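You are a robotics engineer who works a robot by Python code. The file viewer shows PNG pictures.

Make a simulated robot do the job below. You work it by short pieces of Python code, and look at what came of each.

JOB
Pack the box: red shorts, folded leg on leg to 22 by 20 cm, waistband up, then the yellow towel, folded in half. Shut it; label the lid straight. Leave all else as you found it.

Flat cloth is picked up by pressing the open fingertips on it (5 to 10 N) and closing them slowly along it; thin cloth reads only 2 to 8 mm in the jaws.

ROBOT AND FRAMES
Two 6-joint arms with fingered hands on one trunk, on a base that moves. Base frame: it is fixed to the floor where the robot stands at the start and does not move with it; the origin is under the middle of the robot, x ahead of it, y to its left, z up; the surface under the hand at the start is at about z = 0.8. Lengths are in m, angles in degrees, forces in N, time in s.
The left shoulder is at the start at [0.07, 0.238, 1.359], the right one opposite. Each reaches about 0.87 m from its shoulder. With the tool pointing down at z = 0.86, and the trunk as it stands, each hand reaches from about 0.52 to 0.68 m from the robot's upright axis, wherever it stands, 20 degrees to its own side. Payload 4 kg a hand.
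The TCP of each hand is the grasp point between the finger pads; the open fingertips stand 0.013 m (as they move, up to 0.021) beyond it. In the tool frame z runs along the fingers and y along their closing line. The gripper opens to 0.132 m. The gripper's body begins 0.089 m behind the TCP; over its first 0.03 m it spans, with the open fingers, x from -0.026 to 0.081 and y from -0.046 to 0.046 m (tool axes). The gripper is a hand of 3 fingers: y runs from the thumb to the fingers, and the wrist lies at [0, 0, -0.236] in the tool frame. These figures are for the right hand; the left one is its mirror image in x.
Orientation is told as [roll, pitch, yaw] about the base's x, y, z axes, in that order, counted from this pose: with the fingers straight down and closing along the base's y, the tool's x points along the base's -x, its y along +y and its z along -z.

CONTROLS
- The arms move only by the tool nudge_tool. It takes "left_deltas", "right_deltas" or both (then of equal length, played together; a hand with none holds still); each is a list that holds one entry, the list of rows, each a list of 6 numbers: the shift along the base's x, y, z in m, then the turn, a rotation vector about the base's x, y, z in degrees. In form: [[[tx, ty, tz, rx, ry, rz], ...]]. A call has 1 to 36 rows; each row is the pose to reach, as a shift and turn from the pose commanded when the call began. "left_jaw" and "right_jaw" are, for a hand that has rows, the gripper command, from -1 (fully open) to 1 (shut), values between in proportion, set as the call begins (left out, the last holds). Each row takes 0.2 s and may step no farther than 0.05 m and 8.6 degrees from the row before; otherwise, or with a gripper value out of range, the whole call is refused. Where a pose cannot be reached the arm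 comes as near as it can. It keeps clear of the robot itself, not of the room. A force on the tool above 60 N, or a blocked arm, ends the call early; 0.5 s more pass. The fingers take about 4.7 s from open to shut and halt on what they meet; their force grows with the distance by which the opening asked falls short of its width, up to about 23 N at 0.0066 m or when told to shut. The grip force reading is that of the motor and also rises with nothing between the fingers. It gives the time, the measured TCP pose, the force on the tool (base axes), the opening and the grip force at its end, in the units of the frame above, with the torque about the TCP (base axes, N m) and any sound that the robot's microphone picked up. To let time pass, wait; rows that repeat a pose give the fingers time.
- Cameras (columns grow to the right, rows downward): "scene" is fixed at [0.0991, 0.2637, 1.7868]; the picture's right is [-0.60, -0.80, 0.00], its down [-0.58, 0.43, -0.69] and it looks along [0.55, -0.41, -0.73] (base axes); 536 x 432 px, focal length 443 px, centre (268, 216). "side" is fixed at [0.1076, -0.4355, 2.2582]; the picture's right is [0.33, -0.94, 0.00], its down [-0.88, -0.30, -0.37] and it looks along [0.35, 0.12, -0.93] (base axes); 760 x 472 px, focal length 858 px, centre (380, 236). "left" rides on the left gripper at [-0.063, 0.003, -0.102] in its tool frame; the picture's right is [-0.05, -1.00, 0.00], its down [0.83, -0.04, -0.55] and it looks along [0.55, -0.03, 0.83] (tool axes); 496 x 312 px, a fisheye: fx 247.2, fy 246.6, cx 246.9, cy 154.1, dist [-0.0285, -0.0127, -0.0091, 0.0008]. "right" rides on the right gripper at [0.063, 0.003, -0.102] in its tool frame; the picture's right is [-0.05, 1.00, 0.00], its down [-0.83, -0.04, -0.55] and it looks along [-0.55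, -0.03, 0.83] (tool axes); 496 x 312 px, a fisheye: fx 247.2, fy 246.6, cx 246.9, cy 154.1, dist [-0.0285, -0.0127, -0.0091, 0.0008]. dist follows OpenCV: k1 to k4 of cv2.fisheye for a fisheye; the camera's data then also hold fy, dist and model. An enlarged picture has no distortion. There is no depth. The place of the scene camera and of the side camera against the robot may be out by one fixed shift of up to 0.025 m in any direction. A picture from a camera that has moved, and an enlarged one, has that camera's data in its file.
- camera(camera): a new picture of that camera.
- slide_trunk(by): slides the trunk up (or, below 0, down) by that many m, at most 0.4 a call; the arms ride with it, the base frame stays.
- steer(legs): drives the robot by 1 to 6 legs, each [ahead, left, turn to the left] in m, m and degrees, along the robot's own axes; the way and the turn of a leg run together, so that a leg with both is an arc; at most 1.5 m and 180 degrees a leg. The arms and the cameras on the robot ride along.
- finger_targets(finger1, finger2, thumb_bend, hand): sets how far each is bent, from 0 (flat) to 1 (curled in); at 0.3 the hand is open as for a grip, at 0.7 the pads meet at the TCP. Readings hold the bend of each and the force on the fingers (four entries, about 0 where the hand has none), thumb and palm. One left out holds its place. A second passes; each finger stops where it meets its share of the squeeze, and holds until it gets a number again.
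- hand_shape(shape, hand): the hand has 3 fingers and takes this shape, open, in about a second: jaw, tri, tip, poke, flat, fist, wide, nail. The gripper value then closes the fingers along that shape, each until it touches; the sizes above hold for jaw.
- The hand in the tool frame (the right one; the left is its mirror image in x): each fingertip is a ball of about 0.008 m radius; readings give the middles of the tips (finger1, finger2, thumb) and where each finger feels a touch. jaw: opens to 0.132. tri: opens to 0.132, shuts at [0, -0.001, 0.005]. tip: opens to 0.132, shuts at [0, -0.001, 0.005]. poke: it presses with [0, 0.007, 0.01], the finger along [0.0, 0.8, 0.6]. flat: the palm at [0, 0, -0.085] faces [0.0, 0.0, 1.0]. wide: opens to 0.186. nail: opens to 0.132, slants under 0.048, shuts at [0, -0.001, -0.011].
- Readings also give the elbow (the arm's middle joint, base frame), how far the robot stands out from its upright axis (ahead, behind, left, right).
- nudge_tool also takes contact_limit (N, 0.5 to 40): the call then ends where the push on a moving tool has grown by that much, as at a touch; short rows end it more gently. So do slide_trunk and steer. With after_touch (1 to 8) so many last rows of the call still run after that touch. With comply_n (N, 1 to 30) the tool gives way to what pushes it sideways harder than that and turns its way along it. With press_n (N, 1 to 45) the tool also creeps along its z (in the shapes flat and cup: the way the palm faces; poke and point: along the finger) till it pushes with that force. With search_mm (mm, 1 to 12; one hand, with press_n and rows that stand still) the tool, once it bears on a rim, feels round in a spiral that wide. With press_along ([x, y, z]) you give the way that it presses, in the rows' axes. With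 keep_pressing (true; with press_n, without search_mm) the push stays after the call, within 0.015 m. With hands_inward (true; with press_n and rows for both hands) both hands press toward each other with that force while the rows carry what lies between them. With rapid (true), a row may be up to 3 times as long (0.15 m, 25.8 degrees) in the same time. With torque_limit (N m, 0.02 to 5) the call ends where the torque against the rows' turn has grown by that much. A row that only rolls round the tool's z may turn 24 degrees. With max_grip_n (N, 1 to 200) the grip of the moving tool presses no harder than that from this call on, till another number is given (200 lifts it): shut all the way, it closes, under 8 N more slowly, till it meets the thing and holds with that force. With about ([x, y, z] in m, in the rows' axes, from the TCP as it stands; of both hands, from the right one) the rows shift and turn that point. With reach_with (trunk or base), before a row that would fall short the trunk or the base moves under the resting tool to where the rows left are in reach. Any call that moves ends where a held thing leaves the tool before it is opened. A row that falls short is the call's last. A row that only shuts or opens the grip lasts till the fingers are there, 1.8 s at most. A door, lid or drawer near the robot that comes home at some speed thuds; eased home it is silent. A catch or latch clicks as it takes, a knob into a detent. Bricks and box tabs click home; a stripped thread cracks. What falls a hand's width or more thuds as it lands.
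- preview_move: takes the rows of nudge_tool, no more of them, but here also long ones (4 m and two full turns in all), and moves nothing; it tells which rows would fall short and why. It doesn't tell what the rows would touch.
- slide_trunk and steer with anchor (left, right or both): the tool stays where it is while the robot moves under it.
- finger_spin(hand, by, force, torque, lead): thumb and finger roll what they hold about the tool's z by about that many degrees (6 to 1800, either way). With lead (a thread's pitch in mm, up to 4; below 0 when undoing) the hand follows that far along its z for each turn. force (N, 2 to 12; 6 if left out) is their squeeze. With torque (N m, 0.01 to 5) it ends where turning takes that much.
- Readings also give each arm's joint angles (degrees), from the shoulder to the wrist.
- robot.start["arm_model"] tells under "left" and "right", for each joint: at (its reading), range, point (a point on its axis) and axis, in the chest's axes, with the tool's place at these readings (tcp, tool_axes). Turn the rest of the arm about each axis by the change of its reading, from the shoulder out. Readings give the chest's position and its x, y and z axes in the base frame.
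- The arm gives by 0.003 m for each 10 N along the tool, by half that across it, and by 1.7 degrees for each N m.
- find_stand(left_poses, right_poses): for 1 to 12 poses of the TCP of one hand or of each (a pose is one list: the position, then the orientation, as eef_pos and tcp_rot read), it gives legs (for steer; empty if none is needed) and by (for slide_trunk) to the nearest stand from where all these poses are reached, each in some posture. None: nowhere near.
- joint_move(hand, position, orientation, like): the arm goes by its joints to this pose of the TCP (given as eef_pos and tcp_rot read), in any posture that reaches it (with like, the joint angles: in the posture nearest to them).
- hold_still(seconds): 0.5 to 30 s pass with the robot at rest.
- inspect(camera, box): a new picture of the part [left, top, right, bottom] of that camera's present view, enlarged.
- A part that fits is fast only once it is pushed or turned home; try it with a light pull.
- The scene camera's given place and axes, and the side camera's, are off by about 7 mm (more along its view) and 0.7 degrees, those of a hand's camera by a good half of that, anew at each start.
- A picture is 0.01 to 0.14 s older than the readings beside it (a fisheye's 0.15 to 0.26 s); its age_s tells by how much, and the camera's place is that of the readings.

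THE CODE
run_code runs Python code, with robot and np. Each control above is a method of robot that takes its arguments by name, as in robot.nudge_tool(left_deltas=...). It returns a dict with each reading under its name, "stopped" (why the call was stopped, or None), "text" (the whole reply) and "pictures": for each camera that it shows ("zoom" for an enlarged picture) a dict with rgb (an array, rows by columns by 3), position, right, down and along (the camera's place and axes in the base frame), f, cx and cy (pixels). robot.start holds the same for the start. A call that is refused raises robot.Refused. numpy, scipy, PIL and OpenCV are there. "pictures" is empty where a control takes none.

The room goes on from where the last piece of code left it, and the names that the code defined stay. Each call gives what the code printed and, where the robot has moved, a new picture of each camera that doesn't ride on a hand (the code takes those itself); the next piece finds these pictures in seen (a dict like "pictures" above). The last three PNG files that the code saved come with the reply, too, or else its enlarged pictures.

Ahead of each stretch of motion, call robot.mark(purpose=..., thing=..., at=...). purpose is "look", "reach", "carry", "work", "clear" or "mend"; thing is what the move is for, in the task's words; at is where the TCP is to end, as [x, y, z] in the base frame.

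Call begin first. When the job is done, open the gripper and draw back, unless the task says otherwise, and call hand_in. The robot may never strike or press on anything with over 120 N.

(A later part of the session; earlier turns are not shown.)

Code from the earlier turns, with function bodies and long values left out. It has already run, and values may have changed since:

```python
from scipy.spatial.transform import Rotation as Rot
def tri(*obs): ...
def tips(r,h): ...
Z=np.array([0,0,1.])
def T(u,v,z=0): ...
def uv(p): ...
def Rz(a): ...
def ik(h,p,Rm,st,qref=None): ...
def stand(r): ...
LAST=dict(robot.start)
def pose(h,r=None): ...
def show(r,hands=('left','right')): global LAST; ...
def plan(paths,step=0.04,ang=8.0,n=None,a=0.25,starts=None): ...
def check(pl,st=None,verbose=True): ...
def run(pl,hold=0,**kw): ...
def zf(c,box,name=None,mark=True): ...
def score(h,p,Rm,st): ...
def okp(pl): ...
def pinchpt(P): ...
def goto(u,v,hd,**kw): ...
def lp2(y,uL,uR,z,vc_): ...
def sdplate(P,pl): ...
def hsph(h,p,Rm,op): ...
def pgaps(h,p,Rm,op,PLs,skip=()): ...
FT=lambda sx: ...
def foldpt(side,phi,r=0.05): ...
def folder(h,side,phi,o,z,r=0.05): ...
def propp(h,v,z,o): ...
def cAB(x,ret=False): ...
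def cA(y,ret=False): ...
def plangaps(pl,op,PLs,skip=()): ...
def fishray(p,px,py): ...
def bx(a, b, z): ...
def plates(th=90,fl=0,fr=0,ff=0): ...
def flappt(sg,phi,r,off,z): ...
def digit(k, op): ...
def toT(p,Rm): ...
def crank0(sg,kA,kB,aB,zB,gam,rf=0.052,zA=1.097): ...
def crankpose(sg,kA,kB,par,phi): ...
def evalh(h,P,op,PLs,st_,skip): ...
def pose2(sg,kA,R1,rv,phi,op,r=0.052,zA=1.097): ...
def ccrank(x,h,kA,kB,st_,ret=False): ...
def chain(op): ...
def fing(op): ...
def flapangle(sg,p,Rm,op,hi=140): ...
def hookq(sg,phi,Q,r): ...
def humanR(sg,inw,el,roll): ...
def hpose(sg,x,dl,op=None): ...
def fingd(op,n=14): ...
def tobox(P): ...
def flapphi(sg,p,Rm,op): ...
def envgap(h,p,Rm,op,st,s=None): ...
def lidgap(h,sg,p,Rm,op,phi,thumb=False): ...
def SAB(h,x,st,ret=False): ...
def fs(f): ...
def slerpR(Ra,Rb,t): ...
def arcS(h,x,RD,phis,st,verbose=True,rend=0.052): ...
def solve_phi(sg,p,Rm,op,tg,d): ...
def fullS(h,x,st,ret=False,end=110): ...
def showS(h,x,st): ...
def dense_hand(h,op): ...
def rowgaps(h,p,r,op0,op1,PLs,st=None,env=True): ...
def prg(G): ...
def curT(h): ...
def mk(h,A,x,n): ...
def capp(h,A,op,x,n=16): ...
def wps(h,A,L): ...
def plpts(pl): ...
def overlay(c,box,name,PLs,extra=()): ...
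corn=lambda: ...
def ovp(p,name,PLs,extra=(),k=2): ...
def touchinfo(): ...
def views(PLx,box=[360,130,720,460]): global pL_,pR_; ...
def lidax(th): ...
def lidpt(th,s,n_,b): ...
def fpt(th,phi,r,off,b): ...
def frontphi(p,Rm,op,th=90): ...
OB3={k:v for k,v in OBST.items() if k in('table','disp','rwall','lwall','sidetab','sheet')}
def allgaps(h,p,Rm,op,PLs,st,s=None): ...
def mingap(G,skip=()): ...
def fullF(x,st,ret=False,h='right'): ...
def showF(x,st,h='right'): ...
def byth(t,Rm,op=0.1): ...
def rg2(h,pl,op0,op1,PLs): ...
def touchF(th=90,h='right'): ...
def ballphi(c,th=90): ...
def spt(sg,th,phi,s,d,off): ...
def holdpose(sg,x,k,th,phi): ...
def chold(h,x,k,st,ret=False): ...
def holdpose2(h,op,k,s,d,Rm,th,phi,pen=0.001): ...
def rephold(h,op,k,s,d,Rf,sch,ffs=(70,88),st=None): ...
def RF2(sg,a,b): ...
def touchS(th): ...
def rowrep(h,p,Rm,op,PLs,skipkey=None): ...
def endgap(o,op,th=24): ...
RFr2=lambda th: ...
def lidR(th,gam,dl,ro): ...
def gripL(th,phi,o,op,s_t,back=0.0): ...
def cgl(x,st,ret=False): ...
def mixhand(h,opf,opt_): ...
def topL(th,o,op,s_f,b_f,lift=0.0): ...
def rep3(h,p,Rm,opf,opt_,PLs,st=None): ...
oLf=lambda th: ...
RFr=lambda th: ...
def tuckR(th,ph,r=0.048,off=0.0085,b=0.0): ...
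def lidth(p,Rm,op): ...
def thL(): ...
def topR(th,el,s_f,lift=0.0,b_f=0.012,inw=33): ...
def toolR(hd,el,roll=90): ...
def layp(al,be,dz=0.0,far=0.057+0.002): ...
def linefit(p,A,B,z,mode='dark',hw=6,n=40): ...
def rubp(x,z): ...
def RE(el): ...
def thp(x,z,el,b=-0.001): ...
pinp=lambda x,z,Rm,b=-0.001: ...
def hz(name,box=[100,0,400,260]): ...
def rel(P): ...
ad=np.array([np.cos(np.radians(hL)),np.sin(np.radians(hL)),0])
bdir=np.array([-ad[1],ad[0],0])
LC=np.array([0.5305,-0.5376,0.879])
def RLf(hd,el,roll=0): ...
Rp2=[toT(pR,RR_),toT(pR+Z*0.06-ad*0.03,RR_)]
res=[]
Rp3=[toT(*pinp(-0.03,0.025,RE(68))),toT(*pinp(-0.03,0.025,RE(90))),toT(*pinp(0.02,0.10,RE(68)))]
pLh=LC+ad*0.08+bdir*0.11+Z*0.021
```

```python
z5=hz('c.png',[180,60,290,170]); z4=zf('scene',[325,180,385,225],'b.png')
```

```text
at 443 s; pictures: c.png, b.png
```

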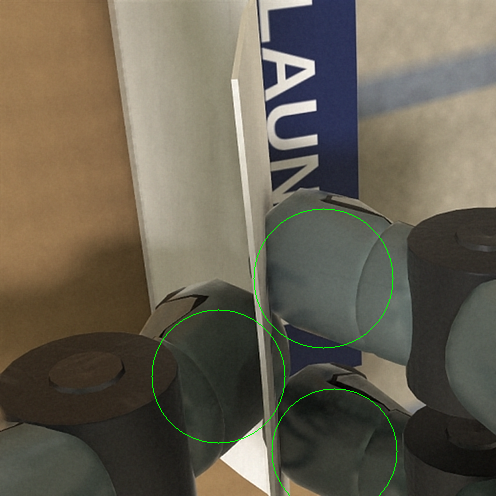

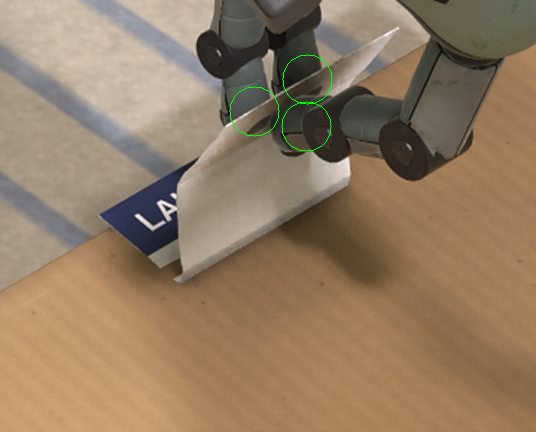

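```python
pR,RR_=curT('right'); dR=RR_@RE(68).T; print(Rot.from_matrix(dR).as_rotvec(degrees=True))
pl=plan({'right':[toT(pR+Z*0.016-ad*0.004,RR_)]},step=0.005)
print(check(pl))
robot.mark(purpose='mend',thing='label',at=pl['right'][0][-1].round(3).tolist())
r=run(pl,hold=3,contact_limit=4)
z5=hz('c.png'); z4=zf('scene',[325,170,405,230],'b.png'); z3=zf('side',[365,210,625,455],'a.png')
```

```text
[ 0.2774 -0.321   0.5192]
 plan right rows 5 margin 15 maxdq 1 v range -0.54 -0.43 bad [] qend [ 43.  -8.  56.   1. -78. -18.] elbow [ 0.24 -0.43  1.15]
True
t=445.3 stopped=None base [ 0.0509 -0.1176  1.3611] hd -25.9
  right uvz [ 0.6265 -0.544   0.9559] yaw,roll,pitch [-93.8  -1.2 -22.3] F [-0.3  0.1  0.2] open 0.0 grip 8.5 ff [4.6, 4.5, 0.0, 0.0, 9.1, 0.0] q [42.5, -7.7, 0.0, 58.0, 1.2, -79.3, -17.5]
   right joints allow a turn about the tool's z of: [190.0, -150.0]
at 445 s; pictures: scene, side, c.png, b.png, a.png
```

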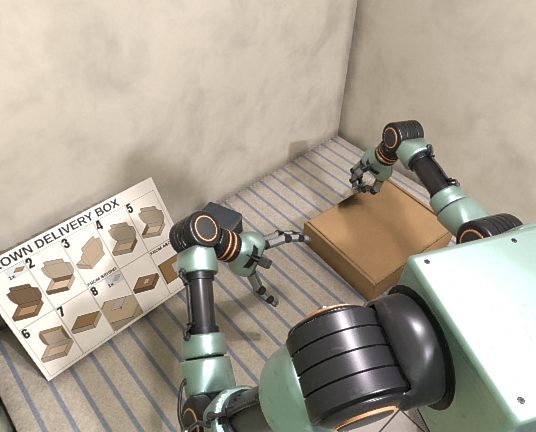

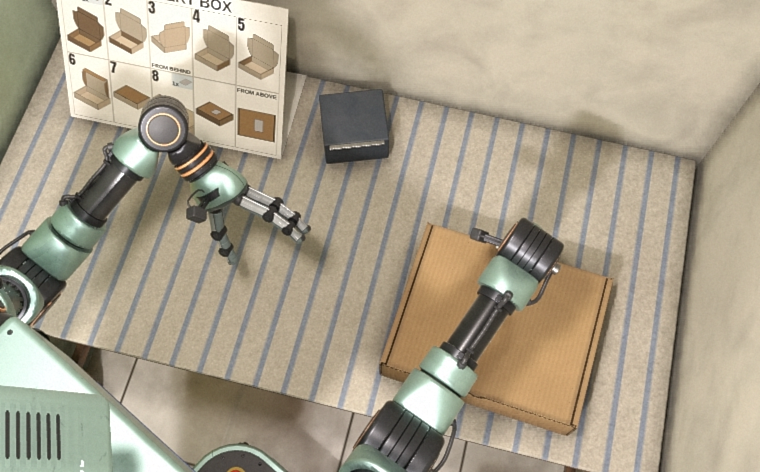

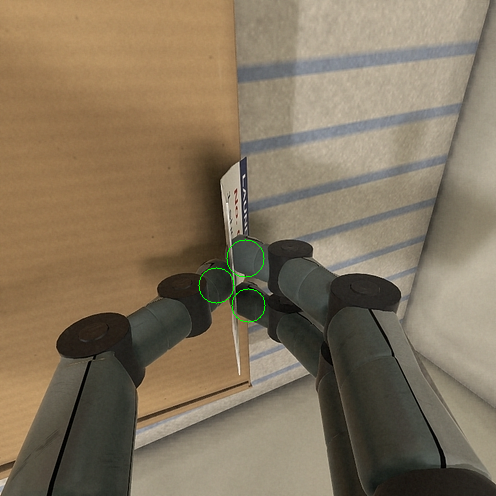

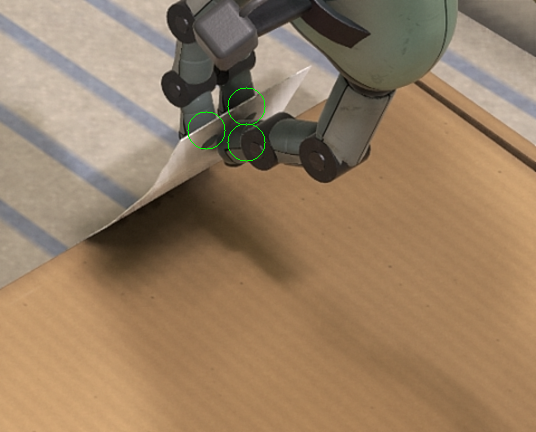

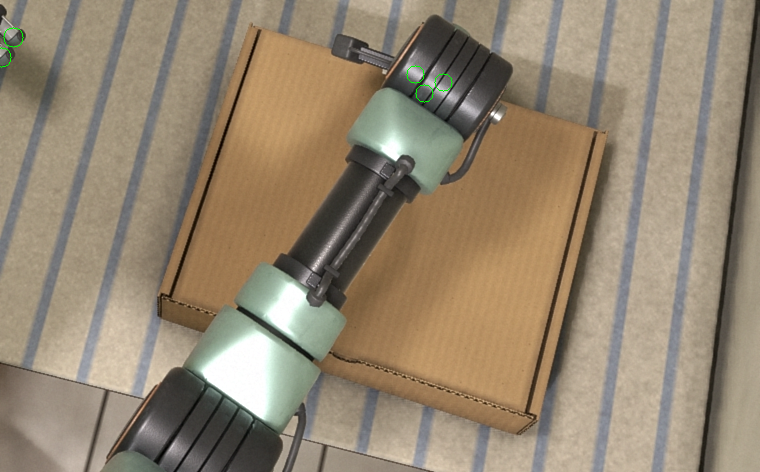

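```python
z5=hz('c.png',[190,60,290,160])
s=496/100
print('pinch',rel(pose('right')[0]+pose('right')[1]@np.array([0,0,0.0045])))
z5b=hz('d.png')
for nm,o in [('far-left',((z4,87,238),(z5b,246,157))),('h1-left',((z4,131,208),(z5b,230,168))),('h2-left',((z4,160,175),(z5b,221,178))),('near-left',((z4,180,142),(z5b,227,203))),('near-right',((z4,309,67),(z5b,240,375)))]:
    X,e=tri(*o); print(nm,rel(X),np.round(e,4))
z4c=zf('scene',[330,180,380,220],'b.png',mark=False)
```

```text
pinch [0.0979 0.0011 0.0727]
far-left [0.1302 0.0424 0.0058] [0.0009 0.0009]
h1-left [0.1079 0.0431 0.041 ] [0. 0.]
h2-left [0.0937 0.0452 0.0718] [0.0007 0.0007]
near-left [0.0888 0.042  0.0918] [0.0012 0.0012]
near-right [ 0.0864 -0.0268  0.0975] [0.0003 0.0003]
at 445 s; pictures: c.png, d.png, b.png
```

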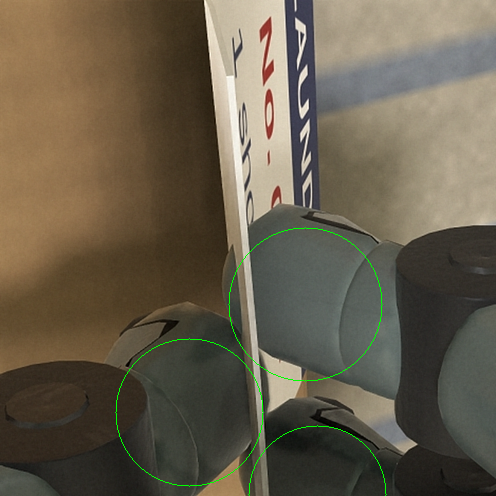

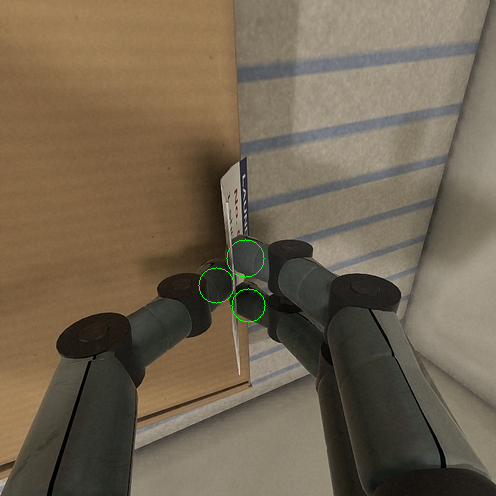

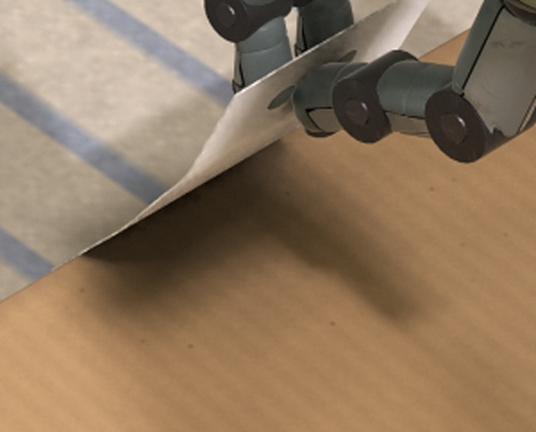

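```python
st=stand(LAST)
def RE2(el,dh=-1.45): return Rz(dh)@RE(el)
for dz in (0,0.04,0.07,0.10):
    s_=(st[0],st[1],st[2],st[3]+dz); o=[]
    for x,z,e in [(0.0,0.09,58),(0.0,0.08,58),(-0.028,0.025,62),(-0.028,0.025,75),(-0.028,0.015,90),(-0.028,0.012,96),(-0.06,0.01,90),(0.05,0.01,90),(-0.06,0.01,60),(0.05,0.01,60)]:
        p_=toT(*pinp(x,z,RE2(e))); k=ik('right',*p_,s_)
        o.append((round(score('right',*p_,s_)),round(k['mg']) if k else None))
    print(dz,o)
for k in range(3): print(k,[ (op,digit(k,op).round(4)) for op in (0.0,0.05)])
```

```text
0 [(9, 9), (9, 9), (10, 10), (9, 9), (14, 14), (15, 15), (10, 10), (-69, None), (15, 15), (9, 9)]
0.04 [(9, 9), (9, 9), (11, 11), (9, 9), (15, 15), (16, 16), (11, 11), (-71, None), (15, 15), (10, 10)]
0.07 [(9, 9), (9, 9), (11, 11), (10, 10), (16, 16), (12, 17), (11, 11), (-72, None), (15, 15), (11, 11)]
0.1 [(9, 9), (10, 10), (12, 12), (11, 11), (17, 17), (-69, None), (13, 13), (-74, None), (15, 15), (13, 13)]
0 [(0.0, array([0.012, 0.008, 0.005])), (0.05, array([0.012, 0.033, 0.005]))]
1 [(0.0, array([-0.012,  0.008,  0.005])), (0.05, array([-0.012,  0.033,  0.005]))]
2 [(0.0, array([ 0.   , -0.008,  0.004])), (0.05, array([ 0.   , -0.033,  0.004]))]
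at 445 s; pictures: none, as the robot has not moved
```

```python
w=[(0.094,0.098,66,0.000),(0.06,0.108,62,-0.001),(0.003,0.096,58,-0.002)]
pl=plan({'right':[toT(*pinp(x,z,RE2(e,-1.45*min(1,(i+1)/3)),b)) for i,(x,z,e,b) in enumerate(w)]},step=0.012,ang=3)
print(check(pl),okp(pl))
robot.mark(purpose='carry',thing='label',at=pl['right'][0][-1].round(3).tolist())
r=run(pl,hold=3)
z5=hz('c.png'); z4=zf('scene',[335,170,425,240],'b.png'); z3=zf('side',[365,210,625,455],'a.png')
```

```text
plan right rows 16 margin 9 maxdq 5 v range -0.54 -0.40 bad [] qend [ 19.  -5.  97.   6. -86. -19.] elbow [ 0.14 -0.4   1.07]
True True
t=449.5 stopped=None base [ 0.0503 -0.1175  1.3611] hd -25.9
  right uvz [ 0.5308 -0.5395  0.9785] yaw,roll,pitch [-95.1  -3.1 -32.1] F [0.2 0.1 0.5] open 0.0 grip 8.7 ff [4.5, 4.5, 0.0, 0.0, 9.1, 0.1] q [18.8, -4.2, 0.0, 97.2, 6.4, -85.4, -18.2]
   right joints allow a turn about the tool's z of: [190.0, -150.0]
at 450 s; pictures: scene, side, c.png, b.png, a.png
```

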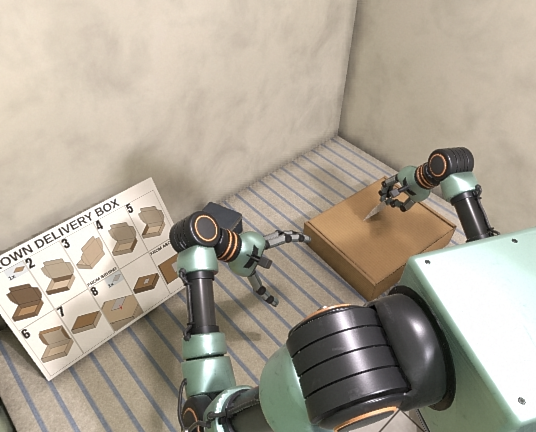

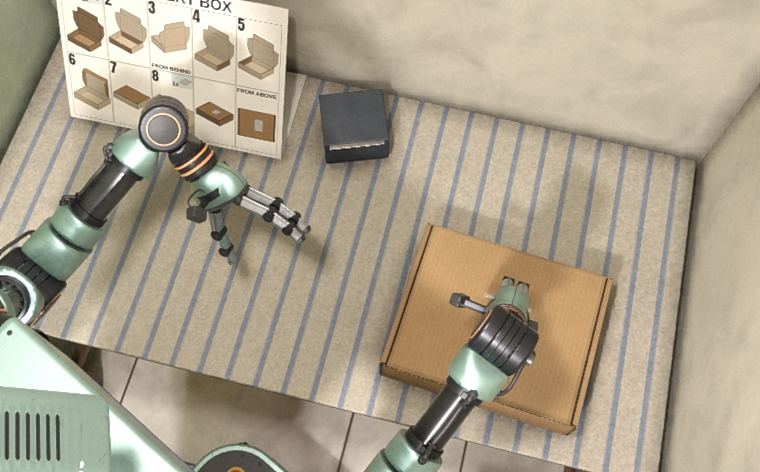

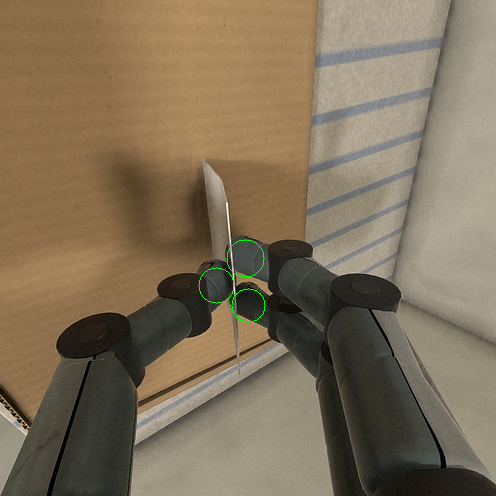

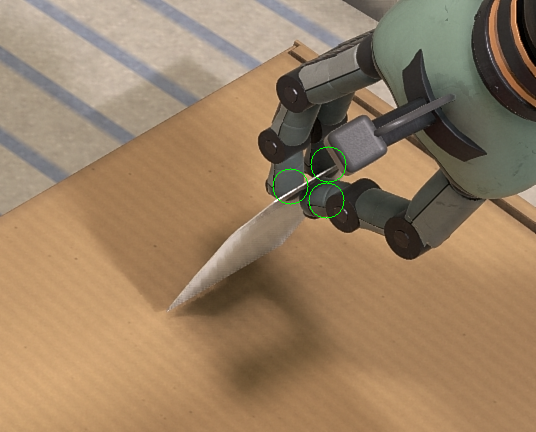

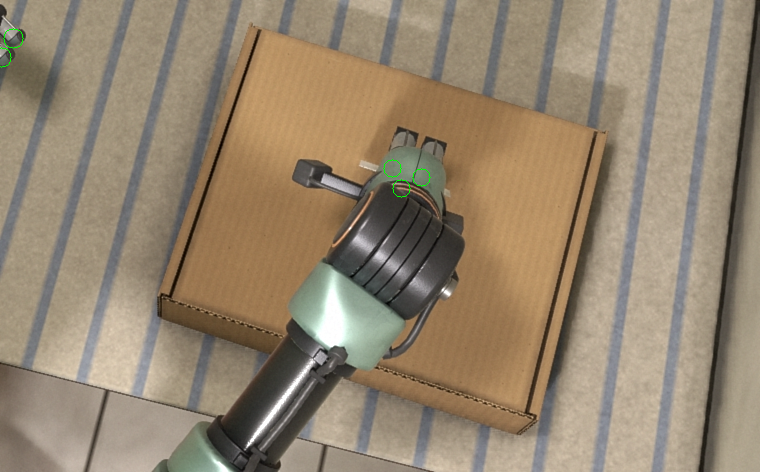

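```python
print('pinch',rel(pose('right')[0]+pose('right')[1]@np.array([0,0,0.0045])))
for nm,o in [('far-left',((z4,167,313),(z5,204,159))),('h1-left',((z4,208,265),(z5,213,168))),('h2-left',((z4,242,226),(z5,222,178))),('near-left',((z4,276,201),(z5,227,203))),('near-left s',((z3,360,166),(z5,227,203))),('near-right s',((z3,449,197),(z5,239,374)))]:
    X,e=tri(*o); print(nm,rel(X),np.round(e,4))
z4c=zf('scene',[355,195,400,231],'b.png',mark=False)
z5c=hz('c.png',[190,70,260,140])
```

```text
pinch [ 0.0028 -0.0019  0.0957]
far-left [0.0349 0.0365 0.0071] [0.0001 0.0001]
h1-left [0.0173 0.0388 0.0549] [0.0006 0.0006]
h2-left [0.0026 0.0415 0.0925] [0.0014 0.0014]
near-left [-0.0095  0.0399  0.1166] [0.0014 0.0014]
near-left s [-0.003   0.0357  0.1023] [0.0003 0.0003]
near-right s [-0.0091 -0.0386  0.1102] [0.001 0.001]
at 450 s; pictures: b.png, c.png
```

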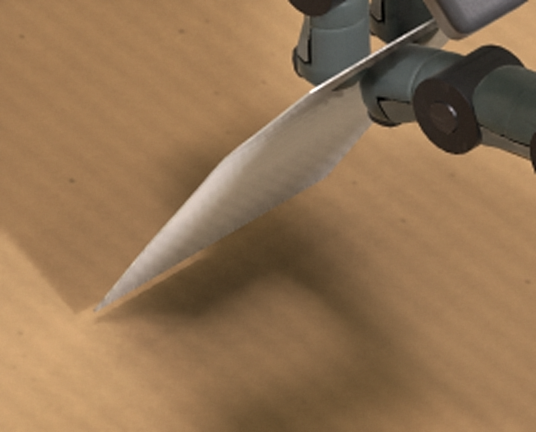

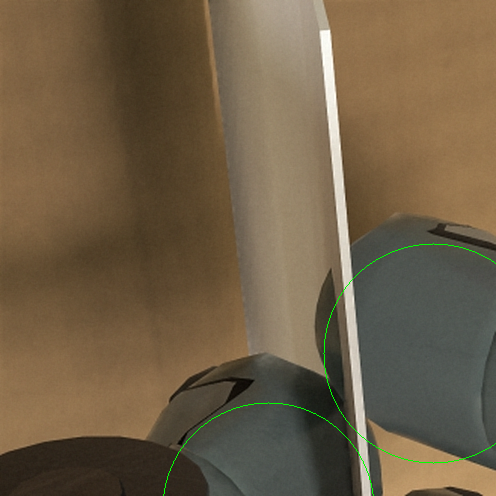

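```python
w=[(0.012,0.093,52),(0.010,0.084,48),(-0.0105,0.0695,50),(-0.0245,0.049,57),(-0.0295,0.025,68)]
pl=plan({'right':[toT(*pinp(x,z,RE2(e),-0.001)) for x,z,e in w]},step=0.007,ang=2.5)
print(check(pl),okp(pl))
robot.mark(purpose='carry',thing='label',at=pl['right'][0][-1].round(3).tolist())
r=run(pl,hold=3,contact_limit=5)
print('pinch',rel(pose('right')[0]+pose('right')[1]@np.array([0,0,0.0045])))
z5=hz('c.png'); z4=zf('scene',[345,180,425,240],'b.png'); z3=zf('side',[365,210,625,455],'a.png')
```

```text
plan right rows 24 margin 9 maxdq 3 v range -0.53 -0.39 bad [] qend [ 18.  -4.  89.   3. -86. -19.] elbow [ 0.13 -0.39  1.07]
True True
t=455.5 stopped=None base [ 0.0503 -0.1174  1.3611] hd -25.9
  right uvz [ 0.4993 -0.5365  0.9085] yaw,roll,pitch [-95.2  -2.1 -21.8] F [-0.1  0.3  0.6] open 0.0 grip 9.5 ff [4.6, 4.2, 0.1, 0.0, 9.2, 0.0] q [17.4, -4.0, 0.0, 89.7, 3.5, -86.3, -19.2]
   right joints allow a turn about the tool's z of: [190.0, -150.0]
pinch [-0.0295 -0.0013  0.0253]
at 456 s; pictures: scene, side, c.png, b.png, a.png
```

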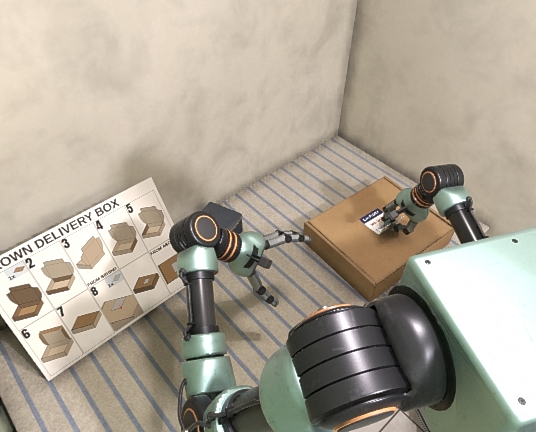

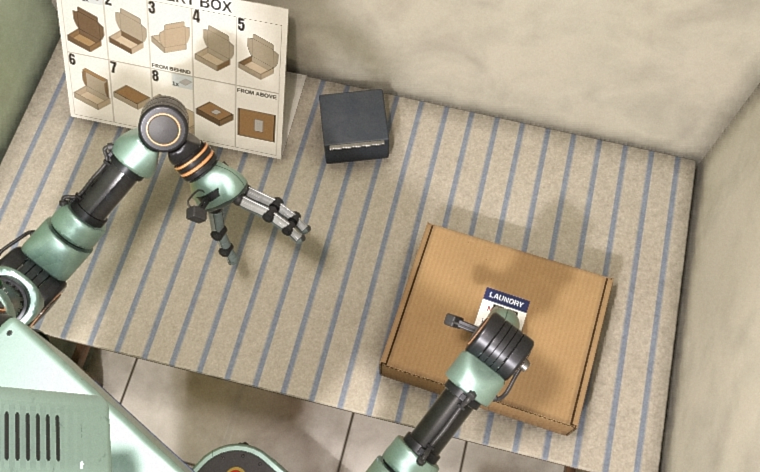

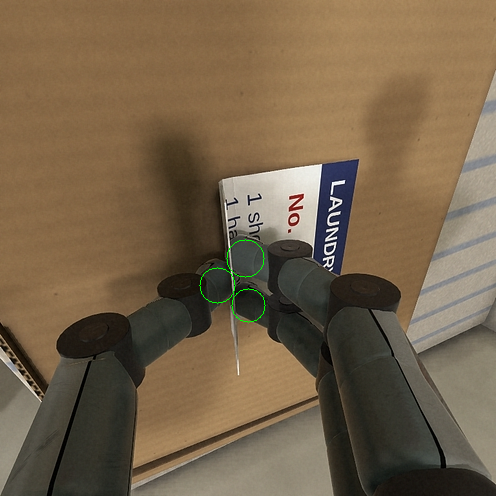

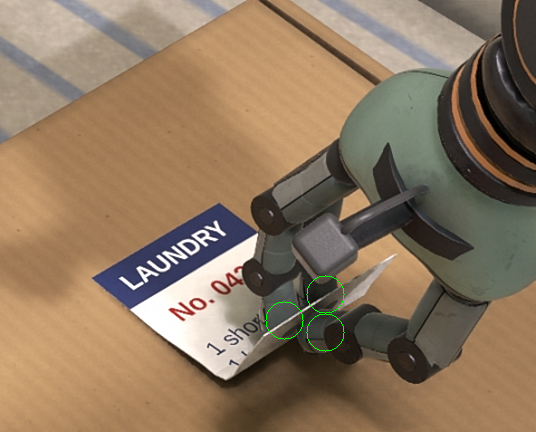

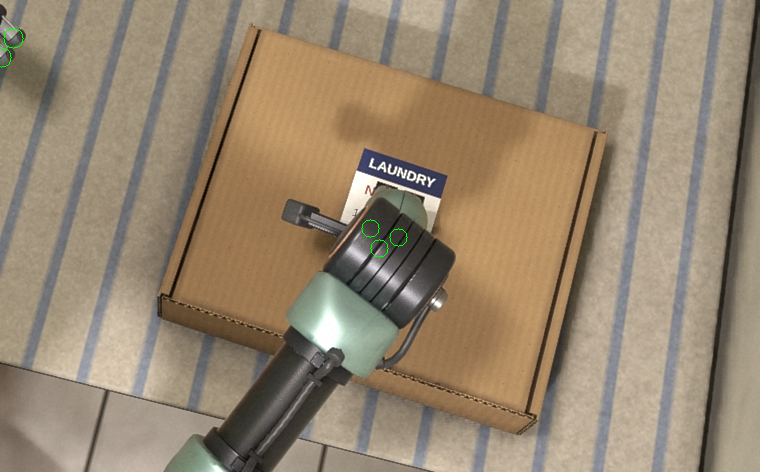

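```python
z3b=zf('side',[465,275,545,335],'a.png',mark=False)
for nm,o in [('far-left',((z4,92,278),(z5,359,159),(z3,365,149))),('far-right',((z4,219,203),(z3,447,175))),('h2-left',((z4,228,379),(z5,219,180))),('near-right',((z4,397,255),(z5,238,375)))]:
    X,e=tri(*o); print(nm,rel(X),np.round(e,4))
print(linefit(z3,(365,149),(447,175),0.881,'edge',hw=3))
print(linefit(z3,(257,27),(598,130),0.879,'edge',hw=4))
print(linefit(z3,(341,221),(358,172),0.881,'edge',hw=3))
```

```text
far-left [ 0.051   0.0352 -0.001 ] [0.0011 0.0016 0.0011]
far-right [ 0.05   -0.0402  0.0002] [0.0001 0.0001]
h2-left [-0.0287  0.0399  0.0116] [0.0013 0.0013]
near-right [-0.0403 -0.0349  0.0457] [0.0012 0.0012]
(-95.43, array([ 0.58  , -0.5445]), 4e-05)
(-94.34, array([ 0.6627, -0.5481]), 0.00043)
(-5.34, array([ 0.5368, -0.5011]), 6e-05)
at 456 s; pictures: a.png
```

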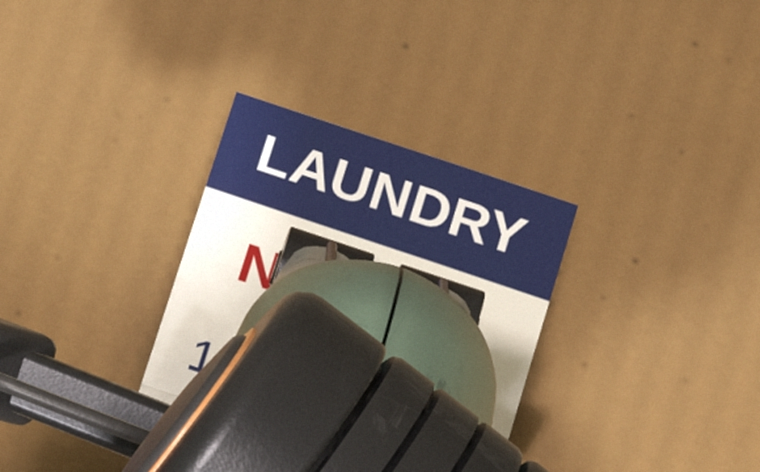

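```python
robot.mark(purpose='work',thing='label',at=T(*(LC+ad*(-0.03)+Z*0.02)).round(3).tolist())
r=show(robot.finger_targets(finger1=0.5,finger2=0.5,hand='right'),('right',))
r=show(robot.hold_still(seconds=0.5),('right',))
print(LAST['right_bend'],LAST['right_fingertips'],LAST.get('right_touch'))
print([rel(t) for t in tips(LAST,'right')])
z5=hz('c.png'); z4=zf('scene',[345,180,425,240],'b.png')
```

```text
t=456.8 stopped=None base [ 0.0503 -0.1174  1.3611] hd -25.9
  right uvz [ 0.4993 -0.5365  0.9084] yaw,roll,pitch [-95.2  -2.1 -21.8] F [-0.1  0.2  0.4] open 0.0137 grip 0.9 ff [0.0, 0.0, 0.0, 0.0, 1.1, 0.1] q [17.3, -4.0, 0.0, 89.7, 3.5, -86.3, -19.2]
t=457.3 stopped=None base [ 0.0503 -0.1174  1.3611] hd -25.9
  right uvz [ 0.4993 -0.5365  0.9085] yaw,roll,pitch [-95.2  -2.1 -21.8] F [-0.1  0.2  0.7] open 0.0215 grip 0.6 ff [0.0, 0.1, 0.1, 0.0, 1.1, 0.0] q [17.3, -4.0, 0.0, 89.7, 3.5, -86.3, -19.2]
[0.59, 0.59, 0.7] [[0.0118, 0.0258, 0.0079], [-0.0128, 0.0251, 0.0078], [0.0005, -0.0101, 0.003]] [None, None, [-0.0009, -0.0024, 0.0058]]
[array([-0.004 ,  0.01  ,  0.0318]), array([-0.0052, -0.0146,  0.0316]), array([-0.0394, -0.0006,  0.0229])]
at 457 s; pictures: scene, side, c.png, b.png
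```

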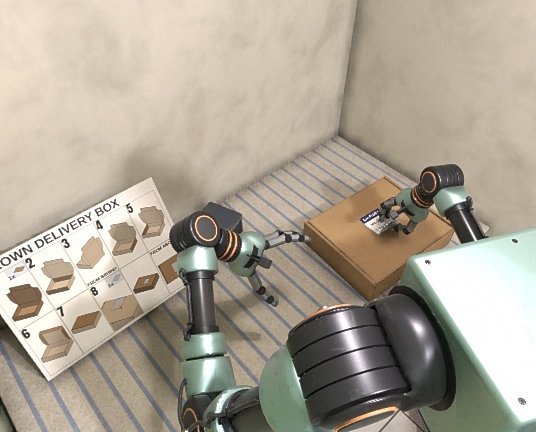

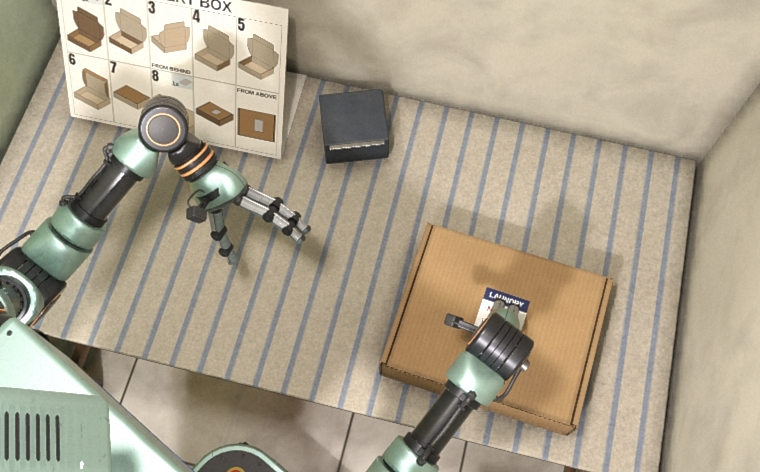

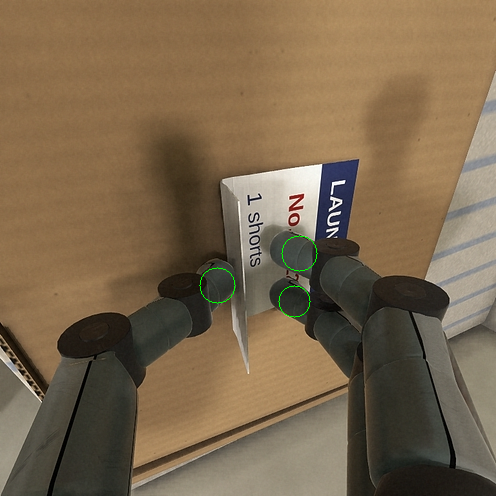

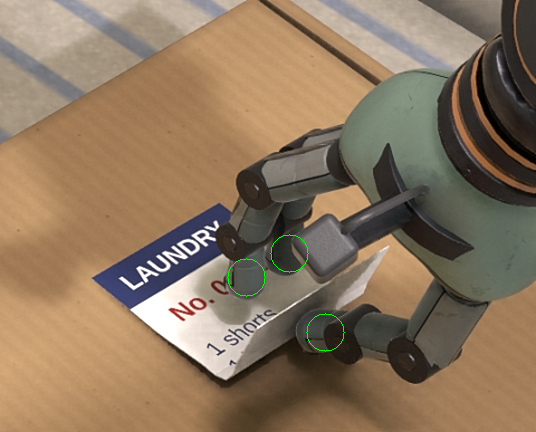

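```python
tq=np.array([0.0005,-0.0101,0.003])
def thp2(x,z,el,b=-0.001): Rm=RE2(el); return LC+ad*x+bdir*b+Z*z-Rm@tq,Rm
w=[(-0.039,0.023,80),(-0.0385,0.0215,93)]
pl=plan({'right':[toT(*thp2(x,z,e)) for x,z,e in w]},step=0.007,ang=4)
print(check(pl),okp(pl))
robot.mark(purpose='work',thing='label',at=pl['right'][0][-1].round(3).tolist())
r=run(pl,contact_limit=5)
print(LAST['right_bend'],LAST['right_fingertips'],LAST.get('right_touch'))
print([rel(t) for t in tips(LAST,'right')])
if r['stopped'] is None:
    r=show(robot.nudge_tool(right_deltas=[[[0,0,0,0,0,0]]*7],press_n=8),('right',))
    print(LAST['right_bend'],LAST['right_fingertips'],LAST.get('right_touch'))
    print([rel(t) for t in tips(LAST,'right')])
z5=hz('c.png'); z4=zf('scene',[345,180,425,240],'b.png')
```

```text
plan right rows 9 margin 9 maxdq 5 v range -0.54 -0.40 bad [] qend [  38.   -7.   60.   -6. -100.  -17.] elbow [ 0.22 -0.42  1.13]
True True
t=459.7 stopped=None base [ 0.0505 -0.1176  1.3611] hd -25.9
  right uvz [ 0.5027 -0.5372  0.9023] yaw,roll,pitch [-95.9   0.4   3. ] F [0.3 0.5 0.1] open 0.0342 grip 0.5 ff [0.1, 0.0, 0.0, 0.0, 0.9, 0.0] q [37.1, -6.8, 0.0, 60.7, -6.2, -100.8, -16.5]
   right joints allow a turn about the tool's z of: [180.0, -150.0]
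[0.51, 0.51, 0.7] [[0.0121, 0.0386, 0.0076], [-0.0118, 0.0396, 0.0078], [0.0005, -0.0101, 0.003]] [None, None, [-0.0006, -0.0009, 0.0025]]
[array([0.0107, 0.0094, 0.0137]), array([ 0.0111, -0.0145,  0.0134]), array([-0.038 , -0.0009,  0.0208])]
t=461.6 stopped=None base [ 0.05   -0.1166  1.3612] hd -25.9
  right uvz [ 0.5041 -0.5375  0.898 ] yaw,roll,pitch [-95.9   0.1   2.3] F [0.9 0.6 7.4] open 0.0348 grip 3.4 ff [2.6, 4.2, 0.0, 0.0, 0.4, 0.0] q [36.9, -6.7, 0.0, 60.3, -6.1, -99.4, -16.5]
   right joints allow a turn about the tool's z of: [180.0, -150.0]
[0.51, 0.52, 0.69] [[0.0128, 0.0383, 0.0073], [-0.0126, 0.0381, 0.0082], [0.0003, -0.0092, 0.0036]] [[0.0119, 0.0399, 0.0173], [-0.0122, 0.039, 0.0172], [0.0002, -0.0011, 0.0038]]
[array([0.0119, 0.0099, 0.0101]), array([ 0.011 , -0.0155,  0.0093]), array([-0.0357, -0.0014,  0.0158])]
at 462 s; pictures: scene, side, c.png, b.png
```

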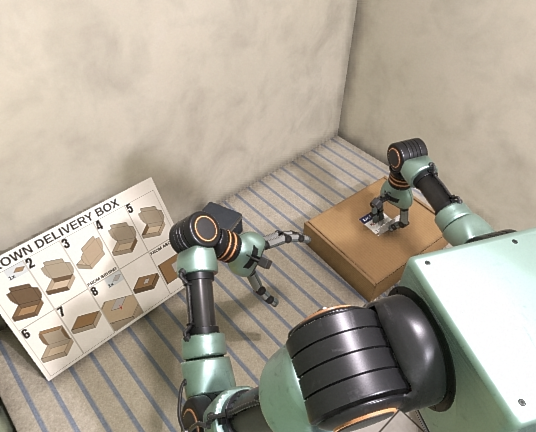

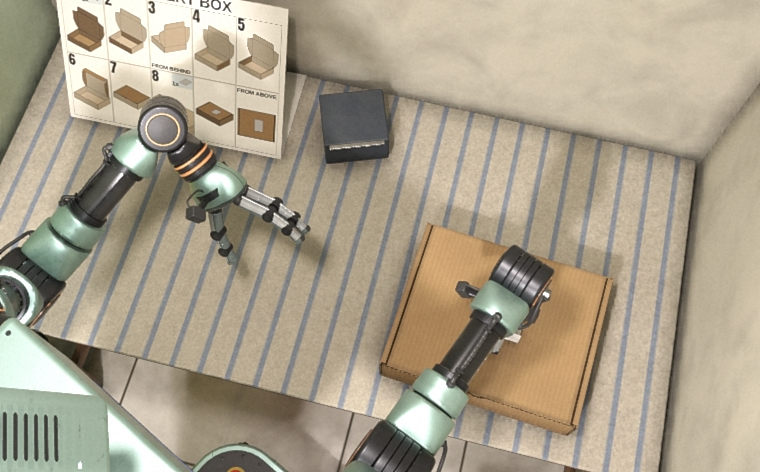

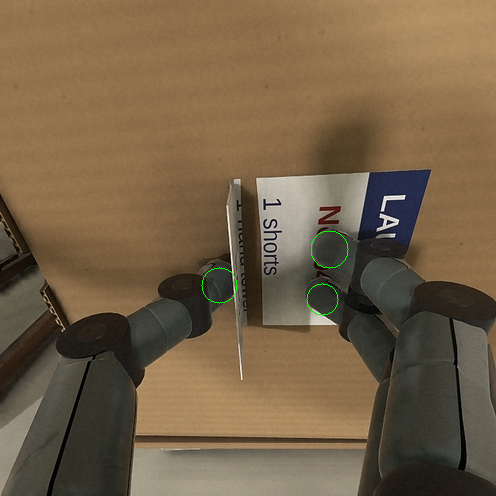

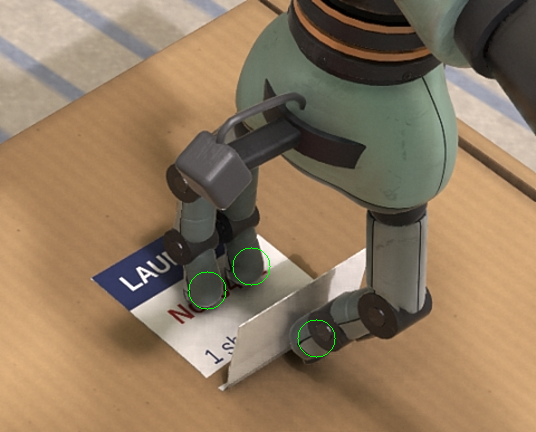

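```python
robot.mark(purpose='work',thing='label',at=LAST['right_eef_pos'])
r=show(robot.finger_targets(thumb_bend=0.42,hand='right'),('right',))
r=show(robot.hold_still(seconds=2.3),('right',))
print(LAST['right_bend'],LAST['right_fingertips'],LAST.get('right_touch'))
print([rel(t) for t in tips(LAST,'right')])
z5=hz('c.png'); z4=zf('scene',[345,180,425,240],'b.png')
```

```text
t=462.9 stopped=None base [ 0.0499 -0.1165  1.3612] hd -25.9
  right uvz [ 0.5037 -0.5375  0.8979] yaw,roll,pitch [-95.9   0.1   2.3] F [0.5 0.9 7.7] open 0.0614 grip 3.5 ff [1.7, 5.4, 0.1, 0.0, 0.0, 0.0] q [36.8, -6.7, 0.0, 60.4, -6.1, -99.4, -16.6]
t=465.2 stopped=None base [ 0.0497 -0.1166  1.3611] hd -25.9
  right uvz [ 0.5037 -0.5375  0.8981] yaw,roll,pitch [-95.9   0.1   2.2] F [0.6 0.7 7.7] open 0.064 grip 3.9 ff [3.0, 4.4, 0.0, 0.1, 0.0, 0.1] q [36.7, -6.7, 0.0, 60.5, -6.0, -99.4, -16.6]
[0.52, 0.51, 0.56] [[0.0122, 0.037, 0.0081], [-0.0122, 0.0377, 0.0085], [-0.0002, -0.0405, 0.0082]] [[0.0121, 0.0383, 0.0171], [-0.0115, 0.0406, 0.0172], None]
[array([0.0102, 0.0092, 0.0096]), array([ 0.0103, -0.0152,  0.0092]), array([-0.0675, -0.0012,  0.0125])]
at 465 s; pictures: scene, side, c.png, b.png
```

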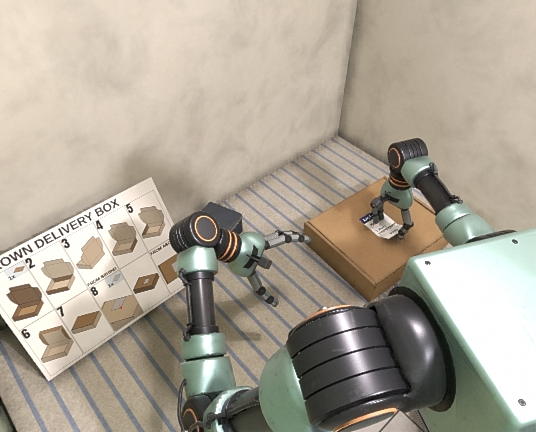

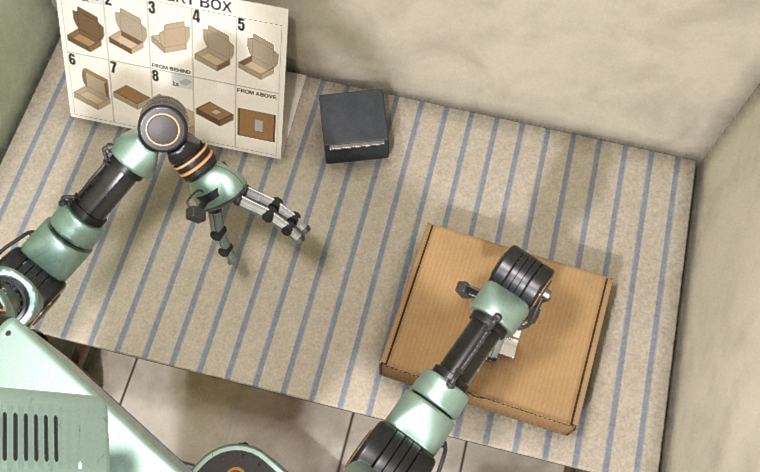

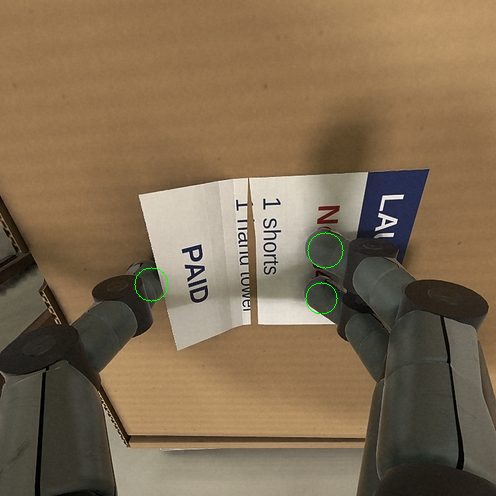

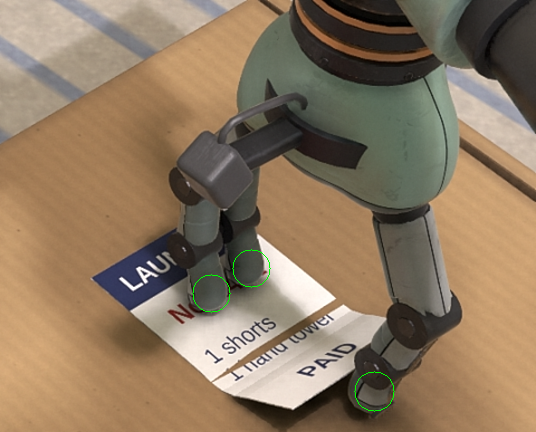

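```python
print(r['text'])
for nm,o in [('far-left',((z4,91,278),(z5,429,168))),('h2-left',((z4,235,396),(z5,218,181))),('near-left',((z4,293,410),(z5,138,195))),('near-right',((z4,400,317),(z5,177,350)))]:
    X,e=tri(*o); print(nm,rel(X),np.round(e,4))
z5c=hz('c.png',[150,100,260,230]); z4c=zf('scene',[378,218,415,244],'b.png')
```

```text
time: 465.2
left_eef_pos: [0.5227, -0.1096, 1.0296]
left_tcp_rot: [43.7, -25.4, 179.7]
left_force: [-0.7, 1.2, 0.9]
left_mean force: [-0.92, 1.18, 1.19]
left_torque: [-0.06, -0.14, 0.19]
left_opening: 0.13
left_finger_force: 0.2
left_shape: jaw
left_bend: [0.3, 0.3, 0.31]
left_finger forces: [0.0, 0.1, 0.1, 0.0, 0.0, 0.1]
left_fingertips: [[-0.0125, 0.0742, 0.0048], [0.0118, 0.0742, 0.0049], [-0.0001, -0.0753, 0.0043]]
left_joint angles: [9.4, 24.5, 0.0, 106.8, 77.5, -103.0, -34.3]
left_elbow: [0.326, 0.182, 1.079]
right_eef_pos: [0.5486, -0.4916, 0.8981]
right_tcp_rot: [-2.2, -0.1, -90.9]
right_force: [0.5, 0.7, 7.7]
right_mean force: [0.37, 0.77, 7.68]
right_torque: [0.0, -0.23, 0.05]
right_opening: 0.064
right_finger_force: 3.9
right_shape: fingers
right_bend: [0.52, 0.51, 0.56]
right_finger forces: [3.0, 4.4, 0.0, 0.1, 0.0, 0.1]
right_fingertips: [[0.0122, 0.037, 0.0081], [-0.0122, 0.0377, 0.0085], [-0.0002, -0.0405, 0.0082]]
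right_touch: [[0.0121, 0.0383, 0.0171], [-0.0115, 0.0406, 0.0172], -]
right_joint angles: [36.7, -6.7, 0.0, 60.5, -6.0, -99.4, -16.6]
right_elbow: [0.252, -0.4, 1.124]
trunk travel left (down, up): [-0.807, 0.133]
robot x, y, heading: [0.0563, -0.1096, -20.9]
stands out: [0.66, 0.25, 0.44, 0.3]
chest position: [0.0597, -0.1118, 1.3611]
chest axes: [[0.9355, -0.3534, -0.0017], [0.3534, 0.9355, -0.001], [0.0019, 0.0003, 1.0]]
far-left [0.049  0.0375 0.0022] [0.0013 0.0013]
h2-left [-0.0324  0.0394  0.0054] [0.0002 0.0002]
near-left [-0.0588  0.0396  0.0216] [0.0001 0.0001]
near-right [-0.0557 -0.0238  0.0317] [0.0002 0.0002]
at 465 s; pictures: c.png, b.png
```

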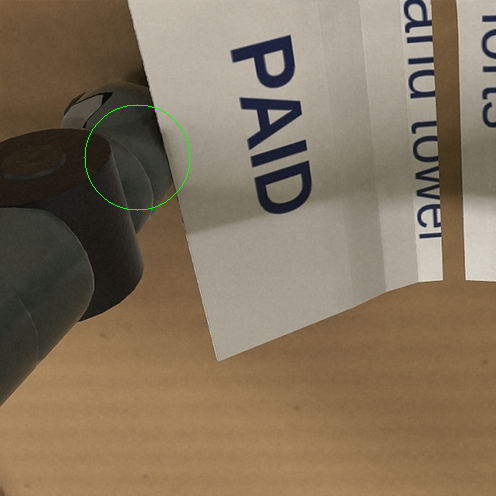

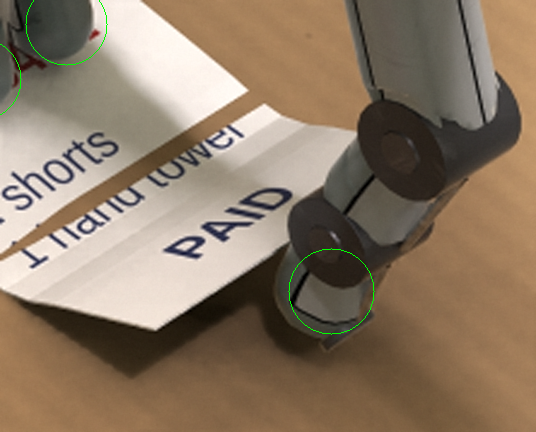

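```python
r=show(robot.finger_targets(thumb_bend=0.35,hand='right'),('right',))
r=show(robot.hold_still(seconds=0.5),('right',))
print(LAST['right_bend'],LAST['right_fingertips'],LAST.get('right_touch'))
print([rel(t) for t in tips(LAST,'right')])
z5=hz('c.png'); z4=zf('scene',[345,180,425,240],'b.png')
```

```text
t=466.4 stopped=None base [ 0.05   -0.1166  1.3612] hd -25.9
  right uvz [ 0.5039 -0.5376  0.8981] yaw,roll,pitch [-95.9   0.1   2.2] F [0.3 1.2 7.6] open 0.0866 grip 4.1 ff [0.0, 7.4, 0.1, 0.1, 0.0, 0.0] q [36.7, -6.7, 0.0, 60.5, -6.1, -99.4, -16.5]
t=466.9 stopped=None base [ 0.0494 -0.1166  1.3611] hd -25.9
  right uvz [ 0.503  -0.5375  0.8979] yaw,roll,pitch [-95.9   0.1   2.3] F [-0.9  1.   7.4] open 0.0895 grip 3.6 ff [1.5, 5.7, 0.0, 0.0, 0.0, 0.0] q [36.7, -6.7, 0.0, 60.5, -6.2, -99.5, -16.6]
[0.53, 0.51, 0.38] [[0.0122, 0.0362, 0.0062], [-0.0117, 0.0397, 0.0073], [-0.0005, -0.0674, 0.0047]] [[0.0129, 0.0367, 0.0169], [-0.0121, 0.0402, 0.0156], None]
[array([0.0088, 0.0093, 0.0112]), array([ 0.0116, -0.0147,  0.01  ]), array([-0.095 , -0.0008,  0.0169])]
at 467 s; pictures: scene, side, c.png, b.png
```

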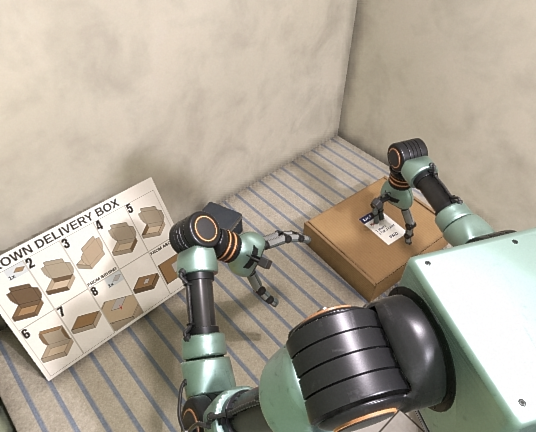

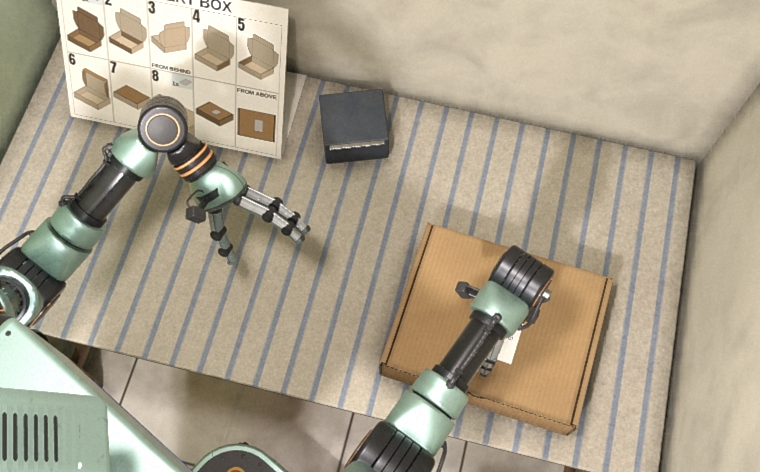

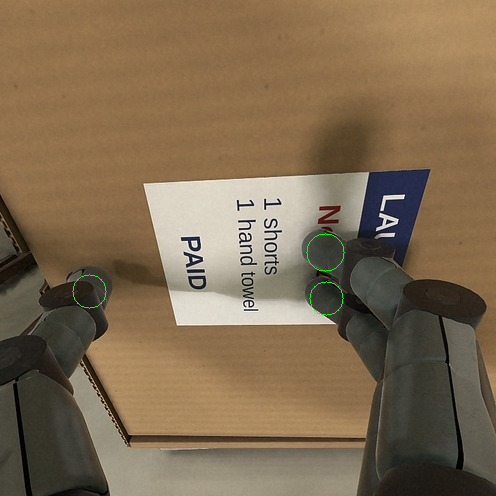

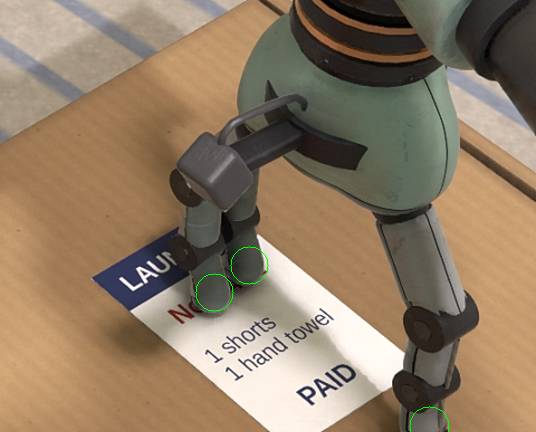

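```python
adB=Rz(5)@ad
def dab(dx):
    pts=[(0,0.006),(0.12,0.011),(0.5,0.013),(0.88,0.011),(1,0.006),(1,0.002),(1,0),(1,0),(1,0),(1,0)]
    return [[[*(adB*dx*f+Z*z).round(5).tolist(),0,0,0] for f,z in pts]]
print(robot.preview_move(right_deltas=dab(0.024))['text'][:300])
p_=pose('right')[0]
for dx in (0.024,-0.041,-0.040):
    p_=p_+adB*dx
    robot.mark(purpose='work',thing='label',at=p_.round(3).tolist())
    r=show(robot.nudge_tool(right_deltas=dab(dx)),('right',))
    print(LAST.get('right_mean force'),[rel(t) for t in tips(LAST,'right')])
    if r['stopped'] or not 3<LAST['right_force'][2]<16: break
z5=hz('c.png'); z4=zf('scene',[345,180,425,250],'b.png')
```

```text
every row is in reach
right fingertips at the last pose, as now bent (base frame): [[0.607, -0.48, 0.885], [0.61, -0.504, 0.885], [0.503, -0.49, 0.893]]
t=467.9 stopped=stopped in row 3 (right hand): the held thing left the tool; the commanded pose is now the measured one base [ 0.0508 -0.1176  1.3611] hd -25.9
  right uvz [ 0.5103 -0.5378  0.9065] yaw,roll,pitch [-96.    0.3   3. ] F [0.3 0.2 0.6] open 0.0986 grip 0.1 ff [0.0, 0.0, 0.1, 0.0, 0.1, 0.1] q [38.8, -7.0, 0.0, 58.6, -6.3, -100.3, -16.2]
   right joints allow a turn about the tool's z of: [180.0, -150.0] | stopped in row 3 (right hand): the held thing left the tool; the commanded pose is now the measured one
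[-0.28, 1.09, 7.36] [array([0.0213, 0.0093, 0.0197]), array([ 0.0224, -0.0153,  0.0192]), array([-0.0923,  0.0001,  0.0274])]
at 468 s; pictures: scene, side, c.png, b.png
```

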